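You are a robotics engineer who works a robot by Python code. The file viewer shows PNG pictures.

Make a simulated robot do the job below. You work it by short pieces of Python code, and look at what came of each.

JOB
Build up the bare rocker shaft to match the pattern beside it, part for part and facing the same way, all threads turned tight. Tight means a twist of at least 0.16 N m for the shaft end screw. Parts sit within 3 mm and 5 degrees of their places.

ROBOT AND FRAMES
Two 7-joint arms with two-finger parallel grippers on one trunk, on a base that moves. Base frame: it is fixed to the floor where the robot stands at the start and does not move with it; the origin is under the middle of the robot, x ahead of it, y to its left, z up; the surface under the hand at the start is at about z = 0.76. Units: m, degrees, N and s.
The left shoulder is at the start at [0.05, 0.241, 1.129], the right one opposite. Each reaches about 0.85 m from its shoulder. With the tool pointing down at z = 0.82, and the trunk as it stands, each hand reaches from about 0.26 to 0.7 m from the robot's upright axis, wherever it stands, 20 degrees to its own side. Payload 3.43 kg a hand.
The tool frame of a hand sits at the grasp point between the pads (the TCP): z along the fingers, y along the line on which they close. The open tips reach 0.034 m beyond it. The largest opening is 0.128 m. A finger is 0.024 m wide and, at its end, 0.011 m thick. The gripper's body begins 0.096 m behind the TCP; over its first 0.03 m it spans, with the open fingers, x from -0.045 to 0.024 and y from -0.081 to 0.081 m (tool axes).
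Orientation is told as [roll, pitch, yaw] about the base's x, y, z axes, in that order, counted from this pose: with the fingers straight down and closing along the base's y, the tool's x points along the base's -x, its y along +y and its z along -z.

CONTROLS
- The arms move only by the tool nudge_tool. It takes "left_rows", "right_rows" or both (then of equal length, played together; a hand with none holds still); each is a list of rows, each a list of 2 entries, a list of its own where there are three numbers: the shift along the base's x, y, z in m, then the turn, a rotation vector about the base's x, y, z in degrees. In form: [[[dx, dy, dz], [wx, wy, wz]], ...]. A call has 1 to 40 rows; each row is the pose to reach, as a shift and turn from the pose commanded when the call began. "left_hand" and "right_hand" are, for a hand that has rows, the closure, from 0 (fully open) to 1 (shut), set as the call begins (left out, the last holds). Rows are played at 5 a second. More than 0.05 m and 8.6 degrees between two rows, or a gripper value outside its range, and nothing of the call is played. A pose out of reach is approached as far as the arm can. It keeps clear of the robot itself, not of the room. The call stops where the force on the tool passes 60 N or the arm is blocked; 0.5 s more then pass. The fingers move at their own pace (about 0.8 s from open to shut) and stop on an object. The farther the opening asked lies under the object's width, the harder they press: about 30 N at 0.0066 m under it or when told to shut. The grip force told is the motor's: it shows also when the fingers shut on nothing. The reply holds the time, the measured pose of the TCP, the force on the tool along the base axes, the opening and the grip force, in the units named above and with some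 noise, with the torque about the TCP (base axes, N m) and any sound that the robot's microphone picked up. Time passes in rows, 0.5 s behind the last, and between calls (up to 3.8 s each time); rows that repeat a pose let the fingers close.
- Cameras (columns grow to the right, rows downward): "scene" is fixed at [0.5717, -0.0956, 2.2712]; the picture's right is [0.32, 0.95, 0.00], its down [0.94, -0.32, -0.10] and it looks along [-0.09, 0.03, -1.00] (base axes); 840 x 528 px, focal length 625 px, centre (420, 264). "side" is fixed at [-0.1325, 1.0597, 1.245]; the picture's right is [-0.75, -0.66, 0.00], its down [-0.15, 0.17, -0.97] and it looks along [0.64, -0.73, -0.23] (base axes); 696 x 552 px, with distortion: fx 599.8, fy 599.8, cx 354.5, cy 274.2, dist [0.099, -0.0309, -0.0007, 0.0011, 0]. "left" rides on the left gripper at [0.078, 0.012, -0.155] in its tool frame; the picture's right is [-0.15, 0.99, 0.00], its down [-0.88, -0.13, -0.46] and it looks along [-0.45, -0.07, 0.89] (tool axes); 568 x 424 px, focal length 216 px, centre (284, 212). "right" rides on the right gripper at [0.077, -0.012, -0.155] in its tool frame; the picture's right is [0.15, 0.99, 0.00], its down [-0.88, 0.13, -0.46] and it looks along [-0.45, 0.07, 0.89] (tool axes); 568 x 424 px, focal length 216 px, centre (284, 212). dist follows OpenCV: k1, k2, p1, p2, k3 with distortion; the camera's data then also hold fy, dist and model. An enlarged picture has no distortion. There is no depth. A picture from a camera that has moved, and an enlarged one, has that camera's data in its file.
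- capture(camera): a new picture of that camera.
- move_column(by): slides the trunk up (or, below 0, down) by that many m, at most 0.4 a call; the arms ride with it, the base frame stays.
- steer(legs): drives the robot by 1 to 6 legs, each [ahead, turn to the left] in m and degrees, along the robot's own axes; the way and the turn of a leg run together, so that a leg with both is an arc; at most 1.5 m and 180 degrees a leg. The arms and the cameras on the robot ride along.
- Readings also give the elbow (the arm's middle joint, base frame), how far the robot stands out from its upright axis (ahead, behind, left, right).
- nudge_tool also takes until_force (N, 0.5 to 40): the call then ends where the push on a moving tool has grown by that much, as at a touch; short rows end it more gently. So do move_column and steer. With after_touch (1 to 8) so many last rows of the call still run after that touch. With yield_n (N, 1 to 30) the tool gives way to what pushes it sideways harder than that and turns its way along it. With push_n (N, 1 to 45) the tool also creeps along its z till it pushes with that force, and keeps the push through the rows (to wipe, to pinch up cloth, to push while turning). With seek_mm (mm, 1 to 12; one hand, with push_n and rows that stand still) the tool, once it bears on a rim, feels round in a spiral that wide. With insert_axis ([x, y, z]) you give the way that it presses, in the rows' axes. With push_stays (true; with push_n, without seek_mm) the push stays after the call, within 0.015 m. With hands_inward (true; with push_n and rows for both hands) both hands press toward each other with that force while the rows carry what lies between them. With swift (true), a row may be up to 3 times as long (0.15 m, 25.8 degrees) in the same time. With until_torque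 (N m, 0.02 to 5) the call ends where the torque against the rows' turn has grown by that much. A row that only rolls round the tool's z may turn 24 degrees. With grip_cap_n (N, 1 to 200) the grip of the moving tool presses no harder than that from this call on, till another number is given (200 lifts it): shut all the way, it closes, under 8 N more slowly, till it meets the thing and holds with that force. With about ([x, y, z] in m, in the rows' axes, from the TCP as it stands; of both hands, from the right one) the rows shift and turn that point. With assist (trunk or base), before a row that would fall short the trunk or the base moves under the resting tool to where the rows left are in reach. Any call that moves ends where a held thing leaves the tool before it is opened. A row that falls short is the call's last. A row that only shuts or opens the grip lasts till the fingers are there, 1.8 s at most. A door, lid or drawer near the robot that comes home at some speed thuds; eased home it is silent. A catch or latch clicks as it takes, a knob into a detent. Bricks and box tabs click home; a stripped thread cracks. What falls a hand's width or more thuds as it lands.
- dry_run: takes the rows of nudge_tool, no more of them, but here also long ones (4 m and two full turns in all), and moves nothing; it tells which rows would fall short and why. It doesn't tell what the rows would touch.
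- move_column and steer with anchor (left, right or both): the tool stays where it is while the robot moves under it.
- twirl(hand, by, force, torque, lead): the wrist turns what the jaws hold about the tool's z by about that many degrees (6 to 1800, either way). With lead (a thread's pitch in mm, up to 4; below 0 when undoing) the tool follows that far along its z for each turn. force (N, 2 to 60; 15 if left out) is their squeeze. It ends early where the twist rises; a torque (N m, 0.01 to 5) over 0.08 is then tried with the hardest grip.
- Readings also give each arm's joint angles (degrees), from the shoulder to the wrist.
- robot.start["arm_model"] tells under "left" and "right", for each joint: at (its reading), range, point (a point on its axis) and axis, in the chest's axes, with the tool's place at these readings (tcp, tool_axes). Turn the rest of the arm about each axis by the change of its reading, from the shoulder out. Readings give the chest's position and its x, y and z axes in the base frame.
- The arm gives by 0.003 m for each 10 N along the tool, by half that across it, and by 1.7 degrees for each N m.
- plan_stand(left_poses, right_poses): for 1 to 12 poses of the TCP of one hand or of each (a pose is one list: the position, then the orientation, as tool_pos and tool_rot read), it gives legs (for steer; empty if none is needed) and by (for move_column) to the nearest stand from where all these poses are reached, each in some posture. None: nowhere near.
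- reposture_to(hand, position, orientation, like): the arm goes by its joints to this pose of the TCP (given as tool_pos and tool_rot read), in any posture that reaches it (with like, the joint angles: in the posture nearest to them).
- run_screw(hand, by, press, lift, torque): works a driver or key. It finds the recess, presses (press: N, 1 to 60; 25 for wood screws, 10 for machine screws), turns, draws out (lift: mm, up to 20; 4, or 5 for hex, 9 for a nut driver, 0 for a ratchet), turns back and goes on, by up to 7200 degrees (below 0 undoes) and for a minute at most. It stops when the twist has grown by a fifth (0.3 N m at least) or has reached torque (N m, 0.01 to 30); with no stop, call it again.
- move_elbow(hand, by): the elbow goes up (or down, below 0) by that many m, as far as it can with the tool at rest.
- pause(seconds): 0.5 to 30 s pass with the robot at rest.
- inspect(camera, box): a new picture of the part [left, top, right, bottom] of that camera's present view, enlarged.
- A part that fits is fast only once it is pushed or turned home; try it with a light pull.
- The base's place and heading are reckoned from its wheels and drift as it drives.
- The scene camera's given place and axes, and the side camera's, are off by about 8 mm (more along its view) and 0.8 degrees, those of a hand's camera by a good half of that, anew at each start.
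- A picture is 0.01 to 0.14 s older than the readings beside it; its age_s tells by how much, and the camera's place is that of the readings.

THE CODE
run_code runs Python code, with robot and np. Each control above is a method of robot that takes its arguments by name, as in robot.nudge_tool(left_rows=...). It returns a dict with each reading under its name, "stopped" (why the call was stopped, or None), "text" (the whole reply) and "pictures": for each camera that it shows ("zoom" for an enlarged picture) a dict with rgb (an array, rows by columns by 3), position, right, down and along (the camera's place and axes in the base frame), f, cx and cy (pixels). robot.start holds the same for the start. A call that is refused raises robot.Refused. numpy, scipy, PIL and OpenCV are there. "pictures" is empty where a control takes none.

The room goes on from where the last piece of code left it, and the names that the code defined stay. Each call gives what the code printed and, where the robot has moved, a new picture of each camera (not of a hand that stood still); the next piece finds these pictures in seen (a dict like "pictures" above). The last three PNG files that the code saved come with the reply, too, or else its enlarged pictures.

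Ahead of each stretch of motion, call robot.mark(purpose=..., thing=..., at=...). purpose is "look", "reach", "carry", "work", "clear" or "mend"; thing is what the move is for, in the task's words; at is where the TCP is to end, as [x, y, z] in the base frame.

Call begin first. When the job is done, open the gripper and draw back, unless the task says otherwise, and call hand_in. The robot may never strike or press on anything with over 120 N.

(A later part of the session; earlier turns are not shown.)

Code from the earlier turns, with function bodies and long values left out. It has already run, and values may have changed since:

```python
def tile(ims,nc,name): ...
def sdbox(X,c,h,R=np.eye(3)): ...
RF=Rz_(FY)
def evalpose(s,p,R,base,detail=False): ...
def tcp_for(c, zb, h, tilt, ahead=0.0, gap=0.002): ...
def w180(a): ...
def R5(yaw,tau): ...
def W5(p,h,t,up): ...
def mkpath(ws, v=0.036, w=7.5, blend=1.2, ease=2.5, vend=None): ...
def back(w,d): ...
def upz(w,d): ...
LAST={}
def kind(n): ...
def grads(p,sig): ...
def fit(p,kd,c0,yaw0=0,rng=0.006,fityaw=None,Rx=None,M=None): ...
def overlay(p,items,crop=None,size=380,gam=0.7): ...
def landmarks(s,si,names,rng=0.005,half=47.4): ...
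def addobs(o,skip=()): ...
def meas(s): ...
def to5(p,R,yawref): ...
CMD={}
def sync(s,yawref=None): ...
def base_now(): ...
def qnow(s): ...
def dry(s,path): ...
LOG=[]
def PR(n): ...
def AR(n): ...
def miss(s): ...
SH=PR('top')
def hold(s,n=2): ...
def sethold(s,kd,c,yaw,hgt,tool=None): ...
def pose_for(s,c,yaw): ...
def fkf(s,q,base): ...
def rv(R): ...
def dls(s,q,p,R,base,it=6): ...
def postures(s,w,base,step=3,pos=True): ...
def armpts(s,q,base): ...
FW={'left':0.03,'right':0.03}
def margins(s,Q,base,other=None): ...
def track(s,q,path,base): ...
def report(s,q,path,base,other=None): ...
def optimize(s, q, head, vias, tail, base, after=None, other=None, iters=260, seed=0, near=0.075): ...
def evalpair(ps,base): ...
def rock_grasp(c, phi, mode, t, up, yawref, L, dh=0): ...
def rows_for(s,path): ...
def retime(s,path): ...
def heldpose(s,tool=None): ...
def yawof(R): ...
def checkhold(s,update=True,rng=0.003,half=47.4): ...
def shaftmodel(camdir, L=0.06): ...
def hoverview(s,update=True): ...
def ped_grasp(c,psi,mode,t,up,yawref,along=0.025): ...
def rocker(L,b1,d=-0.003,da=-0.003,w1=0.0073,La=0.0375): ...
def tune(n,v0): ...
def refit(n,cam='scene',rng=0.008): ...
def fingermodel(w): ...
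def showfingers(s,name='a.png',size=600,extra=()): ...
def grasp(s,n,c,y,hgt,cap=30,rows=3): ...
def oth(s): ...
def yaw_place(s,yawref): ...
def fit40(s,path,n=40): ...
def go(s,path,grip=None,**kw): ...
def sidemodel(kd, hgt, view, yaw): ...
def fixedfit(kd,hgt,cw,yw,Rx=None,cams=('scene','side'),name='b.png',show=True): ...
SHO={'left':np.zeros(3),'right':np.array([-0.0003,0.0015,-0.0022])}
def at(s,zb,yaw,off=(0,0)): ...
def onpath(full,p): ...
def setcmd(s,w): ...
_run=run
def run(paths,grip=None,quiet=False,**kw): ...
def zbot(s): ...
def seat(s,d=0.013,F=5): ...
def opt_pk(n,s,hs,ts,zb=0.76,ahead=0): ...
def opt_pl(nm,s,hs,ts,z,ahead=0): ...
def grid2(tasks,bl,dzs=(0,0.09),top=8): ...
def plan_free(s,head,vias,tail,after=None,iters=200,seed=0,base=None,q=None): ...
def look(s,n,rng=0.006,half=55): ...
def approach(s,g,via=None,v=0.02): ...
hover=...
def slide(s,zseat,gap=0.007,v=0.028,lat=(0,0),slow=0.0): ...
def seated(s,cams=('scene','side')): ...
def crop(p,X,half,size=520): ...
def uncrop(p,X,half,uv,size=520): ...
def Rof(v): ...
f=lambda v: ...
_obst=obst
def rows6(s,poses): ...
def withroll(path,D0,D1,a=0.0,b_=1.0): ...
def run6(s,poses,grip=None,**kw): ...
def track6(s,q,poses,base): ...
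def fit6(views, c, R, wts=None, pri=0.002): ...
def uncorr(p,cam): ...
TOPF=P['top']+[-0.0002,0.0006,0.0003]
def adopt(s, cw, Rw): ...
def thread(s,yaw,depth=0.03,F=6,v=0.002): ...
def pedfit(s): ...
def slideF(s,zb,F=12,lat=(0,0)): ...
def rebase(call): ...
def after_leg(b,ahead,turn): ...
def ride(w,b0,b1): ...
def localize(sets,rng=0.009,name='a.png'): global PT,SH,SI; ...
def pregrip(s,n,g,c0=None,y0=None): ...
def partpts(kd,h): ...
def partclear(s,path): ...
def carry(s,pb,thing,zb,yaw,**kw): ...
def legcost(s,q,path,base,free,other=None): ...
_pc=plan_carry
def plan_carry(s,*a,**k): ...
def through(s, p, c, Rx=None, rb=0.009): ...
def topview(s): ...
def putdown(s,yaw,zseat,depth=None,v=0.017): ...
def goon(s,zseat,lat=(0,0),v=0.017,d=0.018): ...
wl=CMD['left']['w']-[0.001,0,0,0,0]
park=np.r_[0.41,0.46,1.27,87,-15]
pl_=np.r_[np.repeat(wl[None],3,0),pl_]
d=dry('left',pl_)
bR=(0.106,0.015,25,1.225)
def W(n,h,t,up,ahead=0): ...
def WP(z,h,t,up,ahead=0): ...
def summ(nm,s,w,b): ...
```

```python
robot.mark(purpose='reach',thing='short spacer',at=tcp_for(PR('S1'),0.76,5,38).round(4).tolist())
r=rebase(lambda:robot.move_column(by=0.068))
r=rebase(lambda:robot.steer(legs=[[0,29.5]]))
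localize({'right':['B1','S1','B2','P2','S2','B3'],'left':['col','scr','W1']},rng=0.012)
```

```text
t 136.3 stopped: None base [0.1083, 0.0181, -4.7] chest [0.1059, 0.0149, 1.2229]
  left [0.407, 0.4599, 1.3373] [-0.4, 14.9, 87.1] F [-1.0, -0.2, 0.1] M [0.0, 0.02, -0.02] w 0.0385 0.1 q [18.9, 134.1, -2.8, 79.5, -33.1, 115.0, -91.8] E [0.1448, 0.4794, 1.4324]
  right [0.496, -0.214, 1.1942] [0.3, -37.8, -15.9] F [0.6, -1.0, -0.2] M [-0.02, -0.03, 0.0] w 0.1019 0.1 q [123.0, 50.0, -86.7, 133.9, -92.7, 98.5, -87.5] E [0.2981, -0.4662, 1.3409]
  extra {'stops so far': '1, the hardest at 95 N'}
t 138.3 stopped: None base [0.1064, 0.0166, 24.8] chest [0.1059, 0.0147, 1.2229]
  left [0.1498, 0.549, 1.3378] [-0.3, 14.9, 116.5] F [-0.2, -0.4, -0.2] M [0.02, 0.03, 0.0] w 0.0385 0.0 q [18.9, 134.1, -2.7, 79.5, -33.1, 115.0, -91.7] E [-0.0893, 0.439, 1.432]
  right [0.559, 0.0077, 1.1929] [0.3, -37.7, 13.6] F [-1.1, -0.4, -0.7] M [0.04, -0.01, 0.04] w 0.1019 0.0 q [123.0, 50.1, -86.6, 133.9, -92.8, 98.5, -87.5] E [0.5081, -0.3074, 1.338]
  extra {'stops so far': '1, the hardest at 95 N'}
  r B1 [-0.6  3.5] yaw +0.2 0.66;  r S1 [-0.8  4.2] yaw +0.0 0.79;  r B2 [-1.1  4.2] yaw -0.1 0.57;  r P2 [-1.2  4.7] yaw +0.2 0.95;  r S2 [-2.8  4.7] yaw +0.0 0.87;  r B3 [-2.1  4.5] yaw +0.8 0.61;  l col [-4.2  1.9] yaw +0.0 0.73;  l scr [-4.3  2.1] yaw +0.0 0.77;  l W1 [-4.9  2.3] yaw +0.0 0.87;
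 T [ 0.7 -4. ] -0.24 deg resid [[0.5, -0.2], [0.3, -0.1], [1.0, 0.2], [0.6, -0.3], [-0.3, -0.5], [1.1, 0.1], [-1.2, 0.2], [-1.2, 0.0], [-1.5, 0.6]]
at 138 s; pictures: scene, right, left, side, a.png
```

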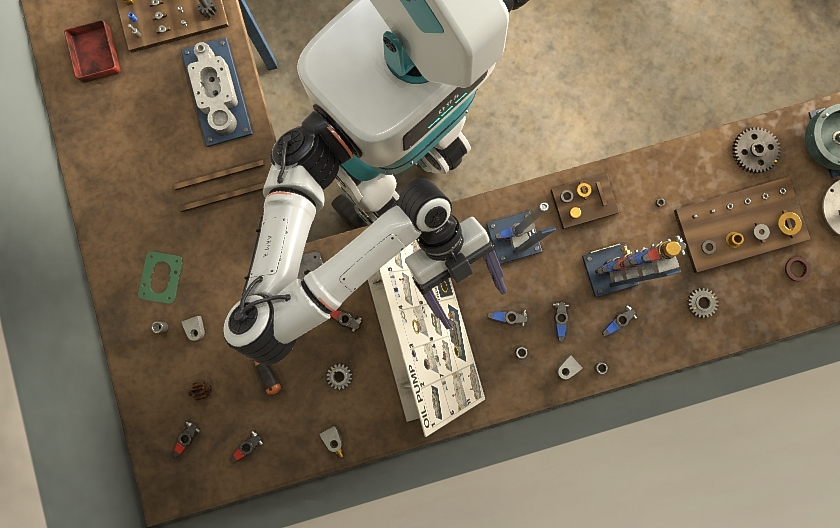

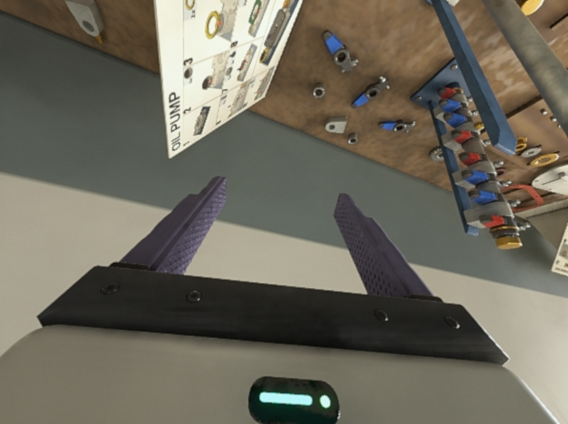

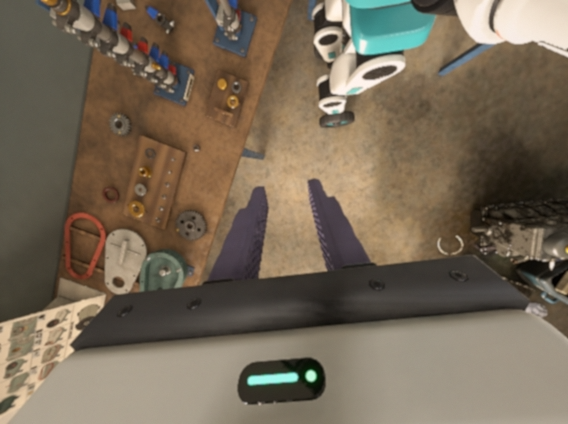

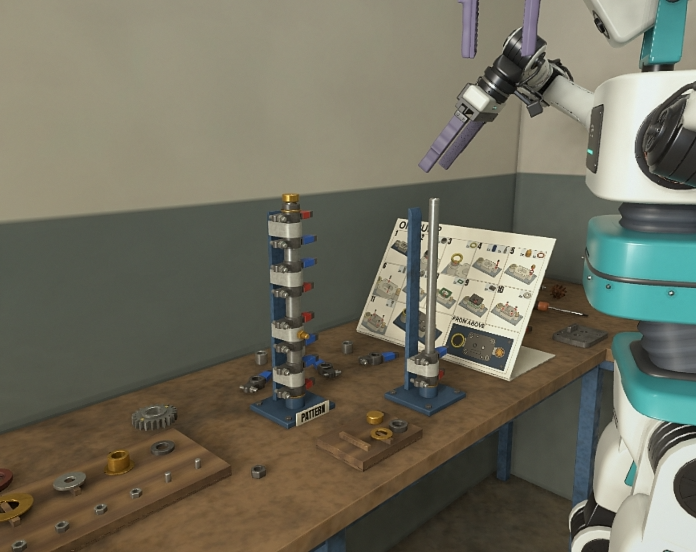

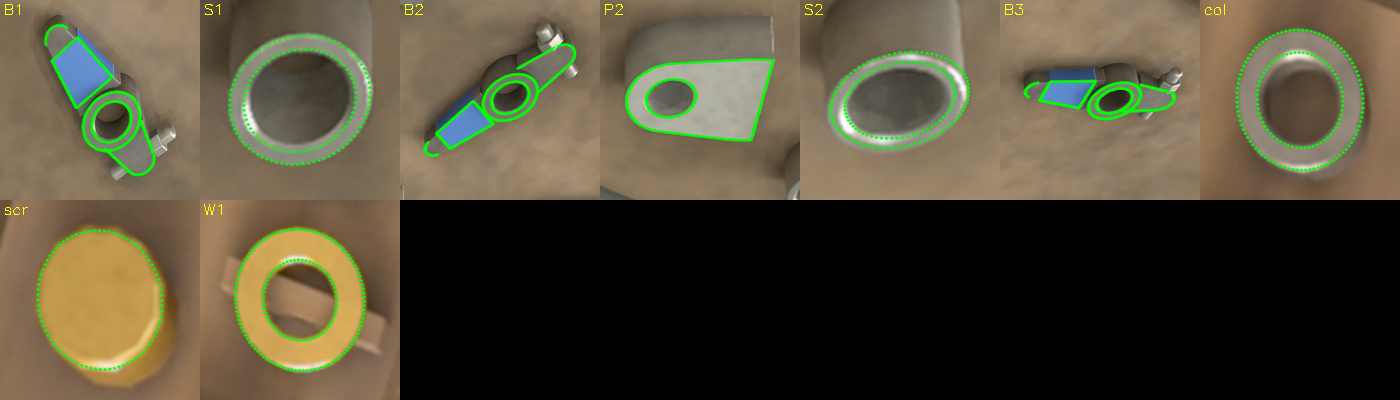

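```python
STACKZ=[0.853]
def obst(X):
    D=_obst(X);z=STACKZ[0]
    D['post']=np.minimum(D['post'],sdbox(X,np.r_[SH[:2],(z+0.76)/2]+RF@[0.008,-0.009,0],np.array([0.028,0.047,(z-0.76)/2]),RF));return D
def round_grasp(c,hgt,h,t,up,yawref):
    w=W5(tcp_for(c,c[2]-hgt,h,t,ahead=-0.002,gap=0.0025),h,t,up);w[3]=yawref+w180(w[3]-yawref);return w
wr=CMD['right']['w'];FW['right']=0.028;b=base_now()
for h in(0,12,25):
    g=round_grasp(PR('S1'),0.022,h,36,0,0);p=mkpath([wr,back(g,0.1)+[0,0,0.04,0,0],back(g,0.05),g]);print(h,end='');q=report('right',qnow('right'),p,b,oth('right'))
    for hp in(30,60):
        top=WP(1.142,hp,36,0);print('   ',hp,end='');report('right',q,np.r_[mkpath([g,upz(g,0.05),np.r_[0.6,0.1,1.1,(h+hp)/2,36],upz(top,0.04)+[0.04,-0.02,0,0,0],top]),mkpath([top,WP(0.853,hp,36,0)])],b,oth('right'))
```

```text
0 n=15 err 0.0001 jm [49. 41. 31.  9. 26. 18. 86.] dq 6 end [  77.   18. -116.   79. -138.   66.  -70.] E [ 0.55 -0.13  1.15] {'a_shaft': (0.039, 9), 'h_shaft': (0.036, 9), 'a_post': (0.018, 10), 'h_post': (0.015, 10), 'a_board': (0.045, 14), 'f_table': (0.002, 14)}
    30 n=30 err 0.0008 jm [48. 22. 25. 18. 26. 22. 87.] dq 6 end [  94.   -1. -122.  119. -135.   81.  -52.] E [ 0.52 -0.03  1.23] {'h_shaft': (0.017, 27), 'f_shaft': (-0.0, 27), 'a_post': (0.037, 4), 'h_post': (0.034, 4), 'f_post': (0.001, 29), 'f_table': (0.009, 0), 'h_self': (0.038, 28)}
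    60 n=30 err 0.0006 jm [48. 41. 28. 11. 14. 39. 56.] dq 8 end [  88.   18. -119.  126. -150.   64.  -86.] E [ 0.56 -0.13  1.2 ] {'h_shaft': (0.017, 28), 'f_shaft': (-0.0, 22), 'a_post': (0.043, 2), 'h_post': (0.04, 2), 'f_post': (-0.007, 22), 'f_table': (0.009, 0)}
12 n=15 err 0.0007 jm [49. 47. 32.  9. 21. 18. 86.] dq 7 end [  76.   24. -115.   84. -143.   59.  -79.] E [ 0.55 -0.17  1.15] {'a_board': (0.034, 14), 'f_table': (0.002, 14)}
    30 n=30 err 0.0008 jm [48. 22. 25. 18. 21. 22. 84.] dq 6 end [  94.   -1. -122.  119. -135.   80.  -51.] E [ 0.52 -0.03  1.23] {'h_shaft': (0.017, 27), 'f_shaft': (-0.0, 27), 'f_post': (0.001, 29), 'a_board': (0.036, 0), 'f_table': (0.009, 0), 'h_self': (0.038, 28)}
    60 n=30 err 0.0006 jm [48. 41. 27. 11. 14. 41. 55.] dq 8 end [  89.   18. -120.  126. -150.   64.  -86.] E [ 0.56 -0.13  1.21] {'h_shaft': (0.017, 28), 'f_shaft': (-0.0, 22), 'h_post': (0.045, 28), 'f_post': (-0.007, 22), 'a_board': (0.036, 0), 'f_table': (0.009, 0)}
25 n=15 err 0.0006 jm [49. 53. 33.  8. 18. 18. 81.] dq 7 end [  75.   30. -114.   87. -146.   50.  -91.] E [ 0.55 -0.2   1.15] {'a_board': (0.012, 14), 'h_board': (0.039, 14), 'f_table': (0.002, 14)}
    30 n=30 err 0.0008 jm [47. 21. 25. 18. 19. 23. 76.] dq 5 end [  94.   -2. -122.  119. -135.   80.  -51.] E [ 0.52 -0.03  1.24] {'h_shaft': (0.017, 27), 'f_shaft': (-0.0, 27), 'f_post': (0.001, 29), 'a_board': (0.015, 0), 'h_board': (0.043, 0), 'f_table': (0.009, 0), 'h_self': (0.038, 28)}
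    60 n=30 err 0.0005 jm [47. 41. 26. 11. 14. 42. 53.] dq 8 end [  89.   18. -121.  126. -150.   63.  -85.] E [ 0.56 -0.13  1.21] {'h_shaft': (0.017, 28), 'f_shaft': (-0.0, 22), 'h_post': (0.045, 28), 'f_post': (-0.007, 22), 'a_board': (0.015, 0), 'h_board': (0.042, 0), 'f_table': (0.009, 0)}
at 138 s; pictures: none, as the robot has not moved
```

```python
def reach(s,n,g,vias,width,thing,head=None,iters=150,pre=0.045,hold_rows=0,mark=None):
    w=CMD[s]['w'];p=plan_free(s,head or [w],vias,[back(g,pre+0.04),back(g,pre)],after=g[None],iters=iters);p=retime(s,p)
    if hold_rows: p=np.r_[np.repeat((head or [w])[0][None],hold_rows,0),p]
    d=dry(s,np.r_[p,g[None]]);print(len(p),d)
    Q,E=track(s,qnow(s),p,base_now());D=margins(s,Q,base_now(),oth(s))
    bad={k:round(float(v.min()),3) for k,v in D.items() if (k[0]=='a' or k=='other' or k in('h_board','h_pattern','h_self','f_board','f_pattern')) and v.min()<0.018}
    if not d.startswith('every') or bad: print('NOT MOVED',bad);return None
    robot.mark(purpose=mark or 'reach',thing=thing,at=g[:3].round(4).tolist())
    return go(s,np.r_[p,p[-1:]],width)
def closein(s,n,mk):
    c,y=look(s,n);g=mk(c,y);m=miss(s);m[3:]=0
    if np.linalg.norm(c-PR(n))>0.0055: print('CHECK: part not where mapped');return None
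    p=approach(s,g-m*0.7);r=go(s,p)
    return pregrip(s,n,g,c,y)
mk=lambda c,y:round_grasp(c,0.022,7,38,0,0);g=mk(PR('S1'),0)
r=reach('right','S1',g,[[0.61,0.06,1.03,9,38]],0.042,'short spacer')
if r: c,y=closein('right','S1',mk)
```

```text
cost 5.5 [[0.603, 0.042, 1.043, 6.389, 38.0]]
 n=15 err 0.0006 jm [49. 44. 30.  8. 20. 18. 86.] dq 11 end [  77.   21. -117.   83. -144.   63.  -72.] E [ 0.55 -0.15  1.15] {'a_post': (0.04, 11), 'h_post': (0.037, 11), 'a_board': (0.036, 14), 'f_table': (0.002, 14)}
14 every row is in reach
t 141.5 stopped: None base [0.1063, 0.0166, 24.8] chest [0.1052, 0.0144, 1.2234]
  right [0.6766, 0.1167, 0.8433] [0.4, -37.9, 6.3] F [0.6, 0.2, 0.4] M [0.0, 0.0, -0.01] w 0.0419 0.1 q [80.7, 24.9, -114.2, 94.9, -142.6, 70.6, -70.3] E [0.5594, -0.1642, 1.1735]
  extra {"right joints allow a turn about the tool's z of": [270.0, -120.0], 'stops so far': '1, the hardest at 95 N'}
   right miss mm [ 0.6  1.4 11.9] deg [ 0.27  0.11 -0.53]
  S1 seen vs map mm [2.  0.6 0. ] yaw +0.0 score 0.67
 n=7 err 0.0005 jm [90. 45. 31. 51. 20. 45. 99.] dq 3 end [  76.   22. -116.   82. -144.   63.  -73.] E [ 0.55 -0.15  1.14] {'a_post': (0.04, 0), 'h_post': (0.037, 0), 'a_board': (0.034, 5), 'f_table': (0.002, 5)}
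t 143.1 stopped: None base [0.1063, 0.0166, 24.8] chest [0.1052, 0.0145, 1.2234]
  right [0.7057, 0.1182, 0.7959] [-0.1, -37.8, 7.0] F [0.7, -0.4, 0.1] M [0.04, 0.01, -0.01] w 0.0419 0.0 q [75.9, 21.9, -115.4, 82.8, -144.2, 62.6, -73.2] E [0.5534, -0.1523, 1.1418]
  extra {"right joints allow a turn about the tool's z of": [270.0, -120.0], 'stops so far': '1, the hardest at 95 N'}
   right miss mm [-1.4 -0.2  1. ] deg [-0.13  0.31 -0.03]
 seen vs planned mm [-1.3  0.5  0. ] yaw 0.0 score 0.54  hand off (along, closing, up) [-0.1 -0.7  1. ] [-0.  -0.3]
at 143 s; pictures: scene, right, side, b.png, a.png
```

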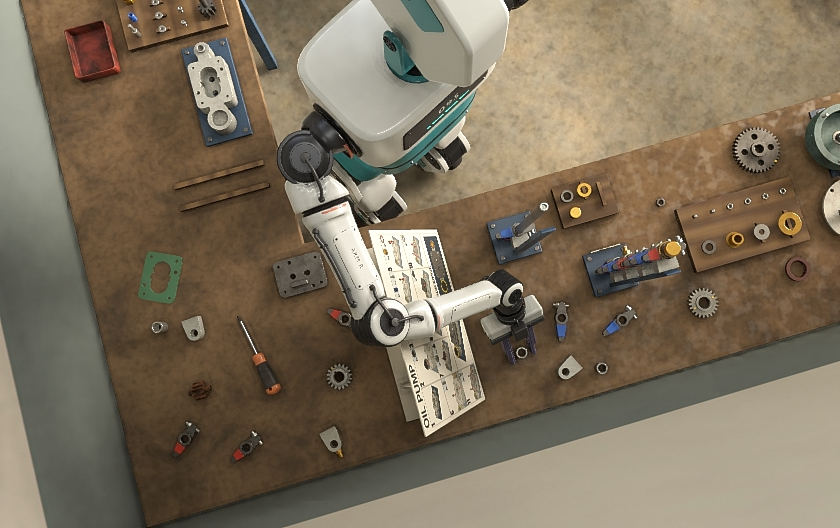

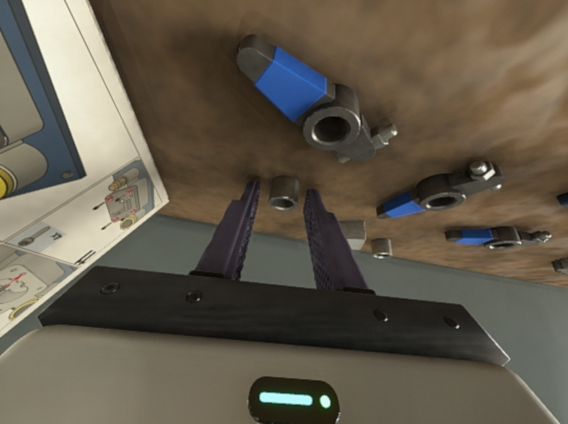

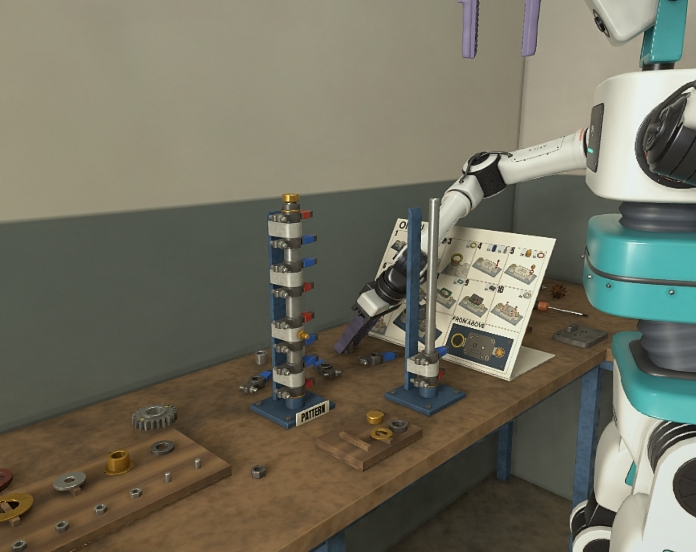

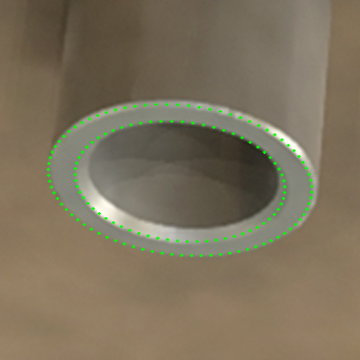

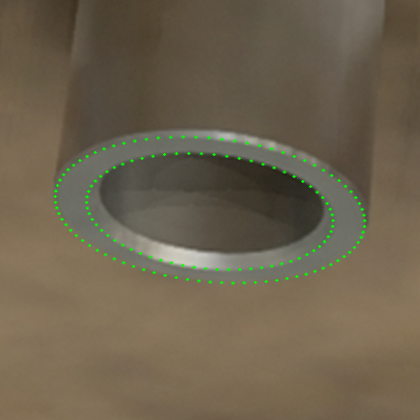

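```python
def fresh(s):
    m=miss(s)
    if np.linalg.norm(m[:3])>0.003: print(' resync',(m[:3]*1000).round(1));sync(s)
    return CMD[s]['w']
grasp('right','S1',c,0,0.022,cap=200)
SHO['right']=np.array([0,0.001,0.]);yp=35
pb,bot=plan_carry('right',yp,0.853,[[0.66,0.11,0.98,12,38],[0.57,0.12,1.15,25,38]],lift=0.05,iters=150)
r=carry('right',pb,'short spacer',0.853,yp)
if r: o1,o2=hover('right')
```

```text
t 144.3 stopped: None base [0.1063, 0.0166, 24.8] chest [0.1052, 0.0145, 1.2234]
  right [0.7057, 0.1183, 0.7961] [-0.1, -37.8, 7.0] F [-0.1, 0.6, 0.5] M [0.0, -0.03, -0.02] w 0.0244 29.7 q [75.9, 22.0, -115.4, 82.9, -144.2, 62.6, -73.2] E [0.5534, -0.1523, 1.1418]
  extra {"right joints allow a turn about the tool's z of": [270.0, -120.0], 'stops so far': '1, the hardest at 95 N'}
   right miss mm [-1.4 -0.1  1.2] deg [-0.09  0.3  -0.01]
 on closing moved mm [ 0.4 -0.8  0. ] turn 0.0 score 0.54
 cl mm [-1.3 -0.2 21. ] tau 37.70 dyaw 6.99
 cost 8.1 [[0.674, 0.112, 0.989, 13.713, 32.3], [0.57, 0.147, 1.14, 25.0, 32.568]]
 n=19 err 0.0003 jm [48. 36. 32. 22. 20. 25. 80.] dq 5 end [122.  13. -85. 122. -94.  90. -80.] E [ 0.51 -0.12  1.39] {'f_shaft': (0.018, 18), 'f_post': (0.037, 18), 'a_board': (0.038, 0), 'f_table': (0.009, 0), 'h_self': (0.036, 18)}
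 n=11 err 0.0001 jm [49. 24. 24. 15. 24. 25. 93.] dq 6 end [  93.    1. -123.  121. -140.   80.  -54.] E [ 0.53 -0.04  1.23] {'h_shaft': (0.024, 9), 'f_shaft': (-0.002, 9), 'f_post': (0.003, 10), 'a_self': (0.041, 10), 'h_self': (0.033, 10)}
 lowest near the shaft 0.000
 part clearance {'shaft': (0.013, 18), 'post': (0.037, 18)}
every row is in reach
t 148.6 stopped: None base [0.1063, 0.0166, 24.8] chest [0.1049, 0.0162, 1.2223]
  right [0.4352, 0.1916, 1.1778] [0.0, -37.5, 35.3] F [0.0, 0.2, -0.4] M [0.05, 0.0, -0.01] w 0.0244 29.9 q [122.7, 13.5, -85.7, 121.9, -93.9, 89.1, -80.2] E [0.5086, -0.1232, 1.39]
  extra {"right joints allow a turn about the tool's z of": [250.0, -90.0], 'stops so far': '1, the hardest at 95 N'}
   right miss mm [-0.3 -0.6 -0.4] deg [-0.12  0.01  0.17]
 in hand: shift mm [-0.1  0.1 -0. ] turn 0.0 score 0.62 lean deg [0.04 0.07]
 fixed cams: shift mm [-1.3  1.2  1.8] yaw 27.9 score 0.53  part - shaft top mm [-0.9  0.7 34.9]
 arm offset by fixed cams mm [ 1.3 -0.2 -1.8]  in-hand yaw (world) 27.9
 arm offset by hand cam mm [ 0.9  0.4 -1.8] score 0.47
at 149 s; pictures: scene, right, side, a.png
```

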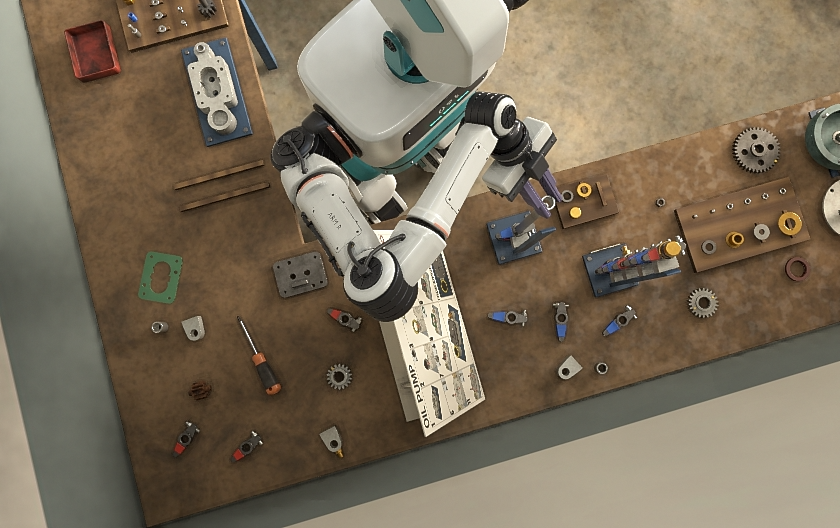

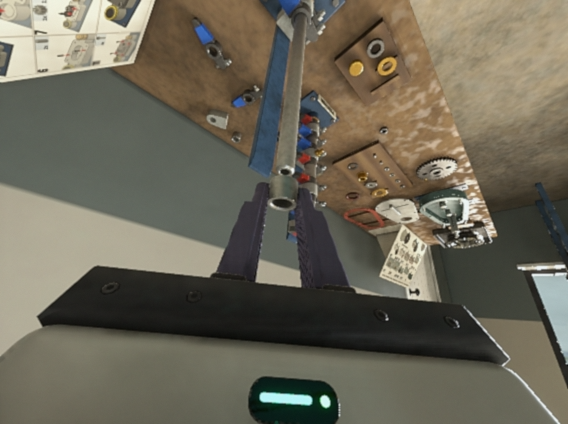

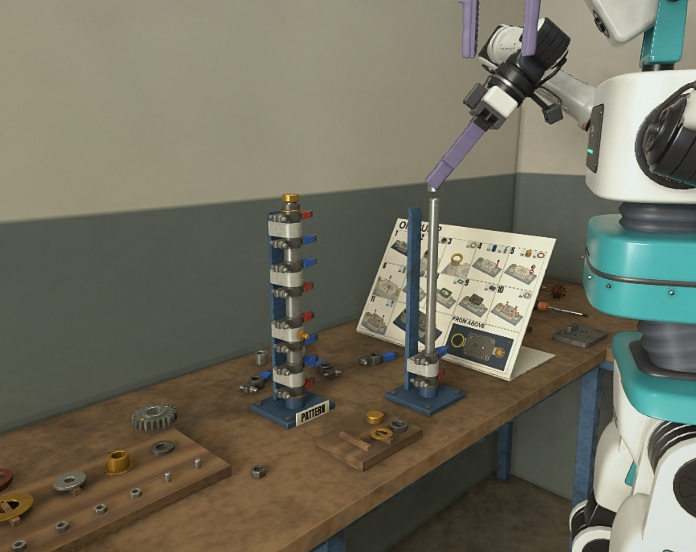

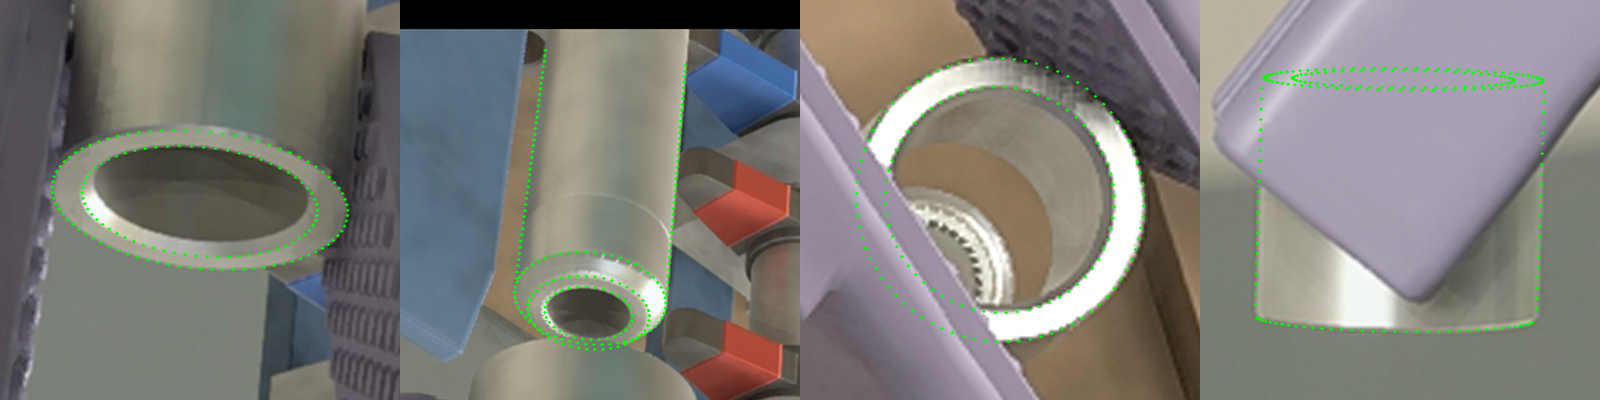

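```python
import inspect as _I
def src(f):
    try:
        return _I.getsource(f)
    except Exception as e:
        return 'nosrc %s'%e
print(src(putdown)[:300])
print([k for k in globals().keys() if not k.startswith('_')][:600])
```

```text
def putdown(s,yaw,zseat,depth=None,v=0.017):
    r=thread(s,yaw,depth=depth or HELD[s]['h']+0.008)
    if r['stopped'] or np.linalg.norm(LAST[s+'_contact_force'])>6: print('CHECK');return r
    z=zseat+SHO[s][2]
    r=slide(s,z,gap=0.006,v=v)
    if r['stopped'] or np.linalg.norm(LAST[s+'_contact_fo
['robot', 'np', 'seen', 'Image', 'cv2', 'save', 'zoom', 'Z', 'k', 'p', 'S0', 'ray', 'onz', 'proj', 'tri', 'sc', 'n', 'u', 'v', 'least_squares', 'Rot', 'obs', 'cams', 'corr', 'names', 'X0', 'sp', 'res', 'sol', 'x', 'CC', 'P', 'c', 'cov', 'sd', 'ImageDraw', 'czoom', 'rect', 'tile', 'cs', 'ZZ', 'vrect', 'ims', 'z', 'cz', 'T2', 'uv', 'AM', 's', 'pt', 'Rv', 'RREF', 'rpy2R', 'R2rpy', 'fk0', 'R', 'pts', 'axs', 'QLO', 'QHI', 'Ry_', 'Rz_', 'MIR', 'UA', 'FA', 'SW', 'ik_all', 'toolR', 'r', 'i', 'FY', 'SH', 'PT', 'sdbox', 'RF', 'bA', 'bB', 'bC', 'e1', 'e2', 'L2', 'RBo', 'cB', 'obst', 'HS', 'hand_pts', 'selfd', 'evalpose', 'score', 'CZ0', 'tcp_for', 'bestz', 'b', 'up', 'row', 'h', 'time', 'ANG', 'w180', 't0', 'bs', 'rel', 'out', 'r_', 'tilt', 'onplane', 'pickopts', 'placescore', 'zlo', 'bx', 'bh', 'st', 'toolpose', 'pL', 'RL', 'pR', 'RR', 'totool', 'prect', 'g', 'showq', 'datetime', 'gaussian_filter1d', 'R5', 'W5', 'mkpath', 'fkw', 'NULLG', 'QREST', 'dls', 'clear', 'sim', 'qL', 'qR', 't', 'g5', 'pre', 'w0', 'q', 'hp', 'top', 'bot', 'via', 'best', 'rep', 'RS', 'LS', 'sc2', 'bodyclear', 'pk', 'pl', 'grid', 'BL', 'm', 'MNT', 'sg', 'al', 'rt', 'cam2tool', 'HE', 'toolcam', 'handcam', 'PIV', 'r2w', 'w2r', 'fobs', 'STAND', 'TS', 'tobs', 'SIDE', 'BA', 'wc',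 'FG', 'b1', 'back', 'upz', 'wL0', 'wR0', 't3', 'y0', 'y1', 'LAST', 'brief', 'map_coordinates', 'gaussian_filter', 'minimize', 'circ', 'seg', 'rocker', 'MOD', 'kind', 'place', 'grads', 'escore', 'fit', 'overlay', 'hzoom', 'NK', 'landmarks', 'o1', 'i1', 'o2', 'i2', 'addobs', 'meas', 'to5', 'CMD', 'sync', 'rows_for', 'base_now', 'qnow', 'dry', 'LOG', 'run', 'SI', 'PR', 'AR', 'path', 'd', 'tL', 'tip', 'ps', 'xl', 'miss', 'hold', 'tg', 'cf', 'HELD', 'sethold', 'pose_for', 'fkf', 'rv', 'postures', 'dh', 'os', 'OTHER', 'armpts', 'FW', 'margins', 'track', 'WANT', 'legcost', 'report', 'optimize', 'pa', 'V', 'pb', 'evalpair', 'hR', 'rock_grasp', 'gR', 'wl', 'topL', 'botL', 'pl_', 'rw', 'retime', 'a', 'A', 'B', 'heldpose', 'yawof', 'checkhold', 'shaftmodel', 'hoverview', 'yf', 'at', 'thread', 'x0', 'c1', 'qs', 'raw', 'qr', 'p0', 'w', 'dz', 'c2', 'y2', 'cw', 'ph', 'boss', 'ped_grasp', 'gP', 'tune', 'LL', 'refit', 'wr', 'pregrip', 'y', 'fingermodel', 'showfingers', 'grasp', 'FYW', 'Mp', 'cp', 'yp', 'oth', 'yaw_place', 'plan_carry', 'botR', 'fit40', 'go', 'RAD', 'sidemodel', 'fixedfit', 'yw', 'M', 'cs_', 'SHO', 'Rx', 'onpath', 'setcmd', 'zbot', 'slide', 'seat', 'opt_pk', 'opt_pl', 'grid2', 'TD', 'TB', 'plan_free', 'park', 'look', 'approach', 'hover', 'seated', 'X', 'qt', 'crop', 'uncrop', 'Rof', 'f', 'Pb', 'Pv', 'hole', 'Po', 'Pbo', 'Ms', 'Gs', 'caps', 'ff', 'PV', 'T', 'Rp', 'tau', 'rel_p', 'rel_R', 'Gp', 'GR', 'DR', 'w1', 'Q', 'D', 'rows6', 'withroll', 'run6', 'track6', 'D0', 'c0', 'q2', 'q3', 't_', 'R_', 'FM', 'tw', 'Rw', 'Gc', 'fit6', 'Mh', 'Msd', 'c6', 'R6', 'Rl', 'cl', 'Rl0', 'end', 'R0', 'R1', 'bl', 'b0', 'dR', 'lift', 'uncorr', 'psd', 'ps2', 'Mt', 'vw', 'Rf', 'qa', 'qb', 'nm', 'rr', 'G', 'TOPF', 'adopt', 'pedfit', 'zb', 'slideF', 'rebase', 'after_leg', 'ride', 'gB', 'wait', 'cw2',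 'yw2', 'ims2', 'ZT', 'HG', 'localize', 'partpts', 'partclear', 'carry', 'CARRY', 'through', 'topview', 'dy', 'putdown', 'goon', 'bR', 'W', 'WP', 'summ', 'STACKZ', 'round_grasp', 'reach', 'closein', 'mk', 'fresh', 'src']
at 149 s; pictures: none, as the robot has not moved
```

```python
SHO['right']=np.array([0.001,0.0004,-0.0018])
print(CMD['right']['w'],STACKZ,FW)
robot.mark(purpose='carry',thing='short spacer',at=at('right',0.853,35)[:3].round(4).tolist())
r=putdown('right',35,0.853)
print(r['stopped'])
seated('right')
```

```text
[ 0.4352  0.1924  1.1789 35.     37.6957] [0.853] {'left': 0.028, 'right': 0.028}
t 152.2 stopped: None base [0.1063, 0.0166, 24.8] chest [0.1051, 0.0162, 1.2223]
  right [0.4369, 0.1912, 1.136] [0.0, -37.7, 35.2] F [2.9, 0.1, 1.3] M [0.06, -0.06, 0.02] w 0.0244 29.8 q [119.2, 12.2, -90.2, 125.5, -100.0, 87.3, -75.2] E [0.5141, -0.1102, 1.3743]
  extra {"right joints allow a turn about the tool's z of": [250.0, -90.0], 'stops so far': '1, the hardest at 95 N'}
   right miss mm [-1.3  0.4  0.5] deg [-0.06  0.12  0.26]
 bottom - shaft top mm [ -1.1   1.1 -29.2] yaw 28.1
t 156.1 stopped: None base [0.1063, 0.0166, 24.8] chest [0.1051, 0.0148, 1.2222]
  right [0.4351, 0.1924, 0.8961] [0.0, -37.6, 35.2] F [-0.3, 0.2, 0.1] M [0.0, 0.04, 0.0] w 0.0244 29.7 q [94.4, 1.1, -122.6, 122.1, -139.4, 79.4, -54.2] E [0.5321, -0.0414, 1.233]
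  extra {"right joints allow a turn about the tool's z of": [260.0, -80.0], 'stops so far': '1, the hardest at 95 N'}
   right miss mm [ 0.4 -1.5  0.1] deg [-0.06  0.22  0.38]
 bottom at 0.8568
t 157.5 stopped: stopped in row 5 (right hand): the force on the tool changed by as much as was asked; the commanded pose now lies on the row's line, as far along as the tool got base [0.1063, 0.0166, 24.8] chest [0.1051, 0.0149, 1.2222]
  right [0.4354, 0.1909, 0.8886] [0.0, -37.6, 35.2] F [0.1, 0.1, 0.3] M [0.01, -0.01, 0.04] w 0.0244 30.1 q [93.7, 0.7, -123.3, 121.7, -140.2, 79.4, -53.8] E [0.5291, -0.042, 1.2346]
  extra {"right joints allow a turn about the tool's z of": [260.0, -80.0], 'stops so far': '1, the hardest at 95 N'}
   right miss mm [0.2 0.1 7.2] deg [-0.08  0.12  0.33]
 bottom at 0.8519 yaw 28.2
stopped in row 5 (right hand): the force on the tool changed by as much as was asked; the commanded pose now lies on the row's line, as far along as the tool got
 in hand: shift mm [ 0.  0. -0.] turn 0.0 score 0.30 lean deg [ 0.09 -0.01]
 fixed cams: shift mm [-0.7 -0.8 -0. ] yaw 27.9 score 0.31  part - shaft top mm [  -0.2    0.  -254. ]
 top z (world) 0.8743
at 158 s; pictures: scene, right, side, a.png
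```

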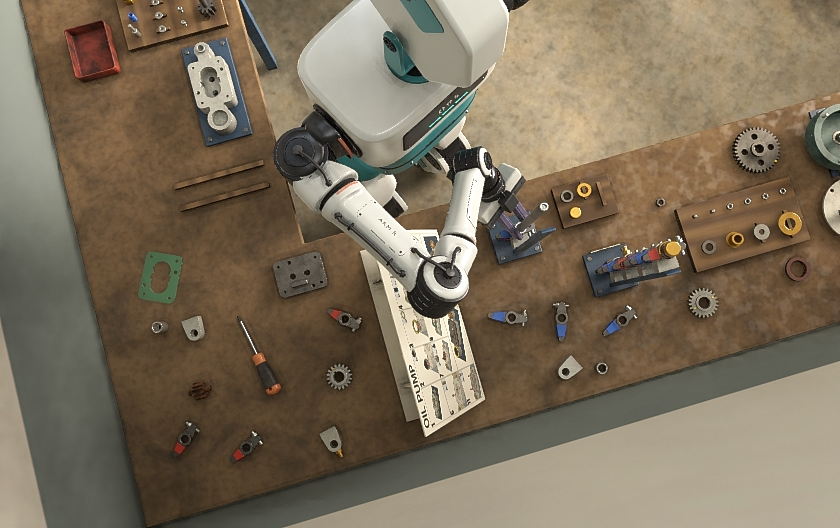

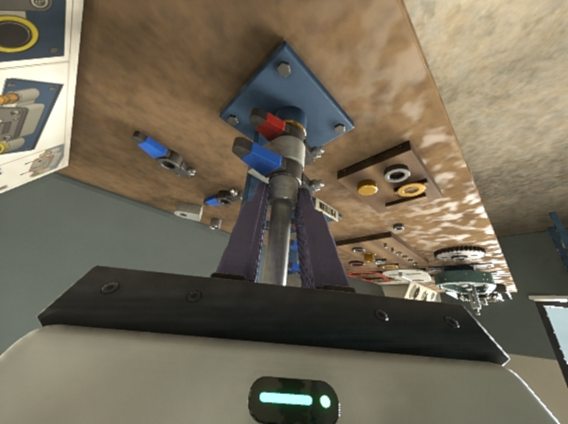

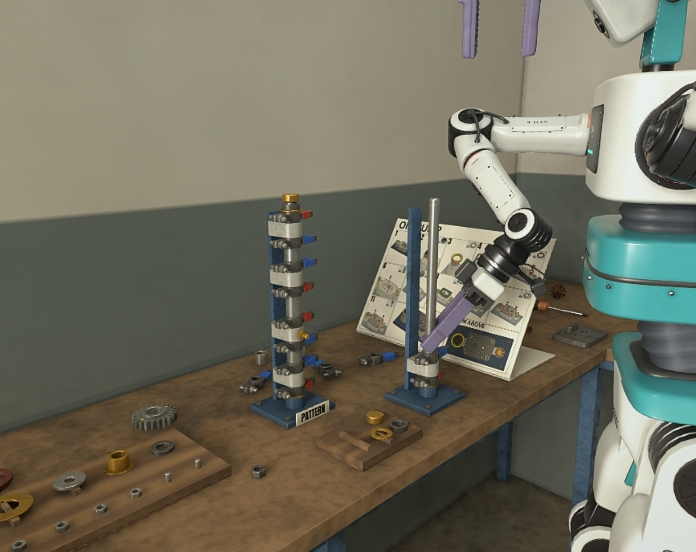

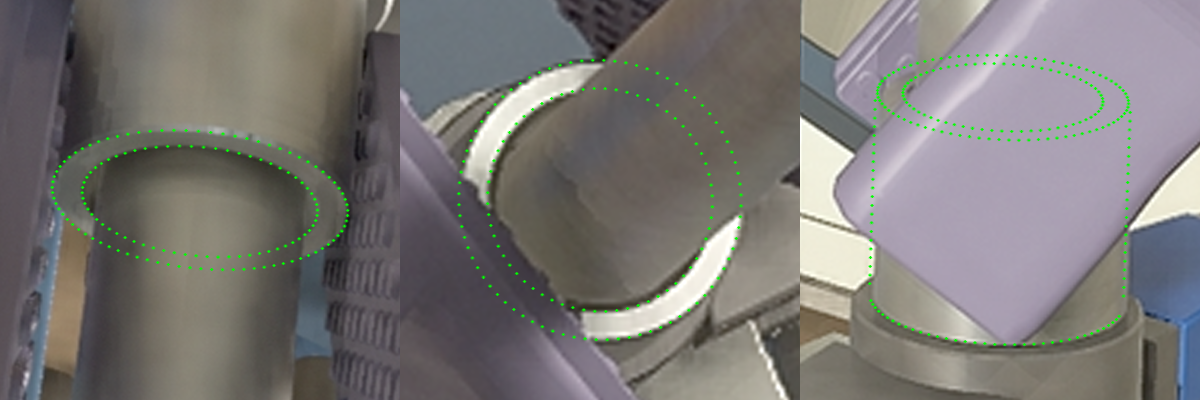

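```python
print(len(LOG),type(LOG[0]))
for l in LOG:
    try:
        print(round(l['time'],1) if 'time' in l else '', [ (s,round(l[s+'_opening'],4)) for s in('left','right') if s+'_opening' in l],end=' | ')
    except Exception as e: print(str(l)[:200]);break
print()
print(list(LAST.keys()))
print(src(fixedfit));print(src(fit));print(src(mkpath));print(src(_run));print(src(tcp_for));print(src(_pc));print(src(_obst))
ims=[]
for n in ['B1','B2','B3','P2','S2','R2','R3','R4','P1','PO','SL']:
    c,y,q=refit(n);ims.append(overlay(q,[(kind(n),c,y)],size=200))
tile(ims,6,'a.png')
```

```text
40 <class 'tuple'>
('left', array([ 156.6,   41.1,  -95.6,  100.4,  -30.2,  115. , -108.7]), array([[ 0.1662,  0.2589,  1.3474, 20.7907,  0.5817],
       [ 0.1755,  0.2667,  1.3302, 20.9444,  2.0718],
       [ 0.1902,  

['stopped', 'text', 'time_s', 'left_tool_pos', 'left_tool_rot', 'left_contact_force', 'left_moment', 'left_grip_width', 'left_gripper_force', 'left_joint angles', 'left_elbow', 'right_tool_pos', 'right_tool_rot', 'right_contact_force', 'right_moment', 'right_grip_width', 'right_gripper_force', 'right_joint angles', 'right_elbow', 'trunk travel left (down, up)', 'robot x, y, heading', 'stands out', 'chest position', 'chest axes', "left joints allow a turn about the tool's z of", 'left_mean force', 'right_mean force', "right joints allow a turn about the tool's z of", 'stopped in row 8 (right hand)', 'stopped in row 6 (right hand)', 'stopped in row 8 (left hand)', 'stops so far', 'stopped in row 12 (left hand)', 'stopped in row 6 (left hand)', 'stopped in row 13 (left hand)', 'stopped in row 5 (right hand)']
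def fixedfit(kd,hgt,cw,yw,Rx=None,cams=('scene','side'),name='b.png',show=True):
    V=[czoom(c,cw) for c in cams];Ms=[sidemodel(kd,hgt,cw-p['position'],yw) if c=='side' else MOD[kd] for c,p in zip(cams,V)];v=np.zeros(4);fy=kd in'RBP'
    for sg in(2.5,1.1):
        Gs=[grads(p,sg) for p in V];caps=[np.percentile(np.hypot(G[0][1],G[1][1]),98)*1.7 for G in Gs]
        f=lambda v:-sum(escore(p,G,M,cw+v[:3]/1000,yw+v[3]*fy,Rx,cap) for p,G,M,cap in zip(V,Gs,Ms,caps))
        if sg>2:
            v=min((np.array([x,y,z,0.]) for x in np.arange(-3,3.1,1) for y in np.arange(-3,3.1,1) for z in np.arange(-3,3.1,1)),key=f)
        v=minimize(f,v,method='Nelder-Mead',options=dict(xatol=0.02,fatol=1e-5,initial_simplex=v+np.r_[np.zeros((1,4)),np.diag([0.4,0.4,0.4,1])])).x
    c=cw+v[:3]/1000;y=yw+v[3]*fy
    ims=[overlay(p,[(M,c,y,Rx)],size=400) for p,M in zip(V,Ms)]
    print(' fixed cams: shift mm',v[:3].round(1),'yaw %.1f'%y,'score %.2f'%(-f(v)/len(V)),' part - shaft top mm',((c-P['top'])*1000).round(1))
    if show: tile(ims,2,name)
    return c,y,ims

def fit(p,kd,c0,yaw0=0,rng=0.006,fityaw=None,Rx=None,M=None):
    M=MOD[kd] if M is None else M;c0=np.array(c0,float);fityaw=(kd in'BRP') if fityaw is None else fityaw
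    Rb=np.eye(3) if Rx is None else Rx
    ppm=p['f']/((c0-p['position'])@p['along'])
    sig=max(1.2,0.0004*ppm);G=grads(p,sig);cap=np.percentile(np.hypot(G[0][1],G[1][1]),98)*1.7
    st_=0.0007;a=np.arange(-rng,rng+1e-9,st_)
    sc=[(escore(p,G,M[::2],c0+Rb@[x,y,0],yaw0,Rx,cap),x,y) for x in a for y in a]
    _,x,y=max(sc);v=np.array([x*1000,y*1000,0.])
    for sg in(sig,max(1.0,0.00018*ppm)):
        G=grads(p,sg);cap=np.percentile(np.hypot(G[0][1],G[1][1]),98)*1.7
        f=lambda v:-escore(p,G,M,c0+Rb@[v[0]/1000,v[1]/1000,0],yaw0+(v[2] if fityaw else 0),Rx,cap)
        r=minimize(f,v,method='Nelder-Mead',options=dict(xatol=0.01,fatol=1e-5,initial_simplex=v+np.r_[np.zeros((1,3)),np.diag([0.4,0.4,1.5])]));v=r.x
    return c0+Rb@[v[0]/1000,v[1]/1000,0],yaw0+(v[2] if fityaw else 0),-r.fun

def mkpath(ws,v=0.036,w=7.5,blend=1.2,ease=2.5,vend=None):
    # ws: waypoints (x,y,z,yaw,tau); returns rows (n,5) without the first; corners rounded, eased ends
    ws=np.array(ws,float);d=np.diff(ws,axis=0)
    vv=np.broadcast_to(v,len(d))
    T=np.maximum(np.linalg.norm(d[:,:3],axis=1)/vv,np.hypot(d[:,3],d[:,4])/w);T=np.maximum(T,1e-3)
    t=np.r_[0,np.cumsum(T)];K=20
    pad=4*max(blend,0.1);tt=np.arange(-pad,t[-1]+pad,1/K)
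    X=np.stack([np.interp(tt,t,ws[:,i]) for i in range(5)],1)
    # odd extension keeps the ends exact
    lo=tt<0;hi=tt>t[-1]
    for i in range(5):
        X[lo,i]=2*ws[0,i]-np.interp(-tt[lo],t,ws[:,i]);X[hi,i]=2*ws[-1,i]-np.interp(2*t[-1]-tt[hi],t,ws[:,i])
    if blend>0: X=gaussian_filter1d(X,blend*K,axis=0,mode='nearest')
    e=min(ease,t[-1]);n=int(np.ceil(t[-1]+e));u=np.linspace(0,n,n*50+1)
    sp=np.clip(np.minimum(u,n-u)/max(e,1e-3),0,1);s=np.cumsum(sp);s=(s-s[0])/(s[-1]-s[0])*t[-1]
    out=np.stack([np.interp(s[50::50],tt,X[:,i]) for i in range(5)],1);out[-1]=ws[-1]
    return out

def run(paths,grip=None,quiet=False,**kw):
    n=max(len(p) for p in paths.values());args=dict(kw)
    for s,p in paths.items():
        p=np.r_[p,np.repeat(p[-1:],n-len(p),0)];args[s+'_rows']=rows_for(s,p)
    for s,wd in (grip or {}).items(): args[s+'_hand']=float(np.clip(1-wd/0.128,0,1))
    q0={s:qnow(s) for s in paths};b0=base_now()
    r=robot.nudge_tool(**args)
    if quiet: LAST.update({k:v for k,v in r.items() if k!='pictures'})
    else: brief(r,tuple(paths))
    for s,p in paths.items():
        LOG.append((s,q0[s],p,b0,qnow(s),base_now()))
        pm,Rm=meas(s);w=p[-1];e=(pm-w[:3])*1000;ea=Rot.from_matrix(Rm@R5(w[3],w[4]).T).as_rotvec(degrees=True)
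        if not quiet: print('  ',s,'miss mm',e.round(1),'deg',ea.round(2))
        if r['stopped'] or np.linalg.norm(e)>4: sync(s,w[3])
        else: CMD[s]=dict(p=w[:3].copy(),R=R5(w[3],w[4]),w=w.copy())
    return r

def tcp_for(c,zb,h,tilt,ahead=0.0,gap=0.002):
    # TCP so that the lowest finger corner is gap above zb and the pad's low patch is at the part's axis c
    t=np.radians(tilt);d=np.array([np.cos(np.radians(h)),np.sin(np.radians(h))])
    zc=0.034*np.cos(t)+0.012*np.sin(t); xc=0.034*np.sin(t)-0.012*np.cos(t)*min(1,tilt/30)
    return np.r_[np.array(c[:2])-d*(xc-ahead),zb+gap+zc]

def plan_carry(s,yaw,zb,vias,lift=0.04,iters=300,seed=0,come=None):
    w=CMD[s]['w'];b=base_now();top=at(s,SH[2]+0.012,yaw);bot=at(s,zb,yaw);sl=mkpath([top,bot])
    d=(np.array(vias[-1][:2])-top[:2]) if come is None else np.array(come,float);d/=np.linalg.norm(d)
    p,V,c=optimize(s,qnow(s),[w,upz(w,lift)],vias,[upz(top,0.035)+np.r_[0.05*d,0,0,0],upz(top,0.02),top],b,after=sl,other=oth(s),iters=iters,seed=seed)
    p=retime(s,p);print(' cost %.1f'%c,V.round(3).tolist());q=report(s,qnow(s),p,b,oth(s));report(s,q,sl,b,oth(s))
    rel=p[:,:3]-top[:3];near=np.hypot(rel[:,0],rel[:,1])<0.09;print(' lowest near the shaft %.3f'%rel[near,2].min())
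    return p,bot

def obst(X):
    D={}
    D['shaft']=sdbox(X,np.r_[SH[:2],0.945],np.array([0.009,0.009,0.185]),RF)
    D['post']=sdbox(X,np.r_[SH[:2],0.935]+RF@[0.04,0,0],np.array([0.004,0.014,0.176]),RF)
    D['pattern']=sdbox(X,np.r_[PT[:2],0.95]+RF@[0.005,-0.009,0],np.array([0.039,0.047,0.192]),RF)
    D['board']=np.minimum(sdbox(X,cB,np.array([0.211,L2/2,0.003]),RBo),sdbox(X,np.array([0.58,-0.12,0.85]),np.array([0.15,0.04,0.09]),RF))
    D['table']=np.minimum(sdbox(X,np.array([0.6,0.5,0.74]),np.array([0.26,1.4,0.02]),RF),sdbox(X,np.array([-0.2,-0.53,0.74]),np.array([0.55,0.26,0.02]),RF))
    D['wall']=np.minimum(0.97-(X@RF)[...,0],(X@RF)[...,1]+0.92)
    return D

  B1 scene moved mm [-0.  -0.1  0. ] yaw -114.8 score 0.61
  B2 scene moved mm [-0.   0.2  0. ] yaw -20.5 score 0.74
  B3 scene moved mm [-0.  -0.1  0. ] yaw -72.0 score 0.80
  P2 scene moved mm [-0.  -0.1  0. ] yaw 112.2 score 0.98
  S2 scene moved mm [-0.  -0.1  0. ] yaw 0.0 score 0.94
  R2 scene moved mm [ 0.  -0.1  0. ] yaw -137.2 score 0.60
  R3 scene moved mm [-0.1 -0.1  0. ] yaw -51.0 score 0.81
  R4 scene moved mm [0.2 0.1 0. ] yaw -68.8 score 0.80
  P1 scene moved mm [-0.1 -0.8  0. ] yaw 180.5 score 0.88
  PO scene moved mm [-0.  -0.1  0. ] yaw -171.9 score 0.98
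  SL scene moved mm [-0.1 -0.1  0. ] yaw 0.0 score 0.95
at 158 s; pictures: a.png
```

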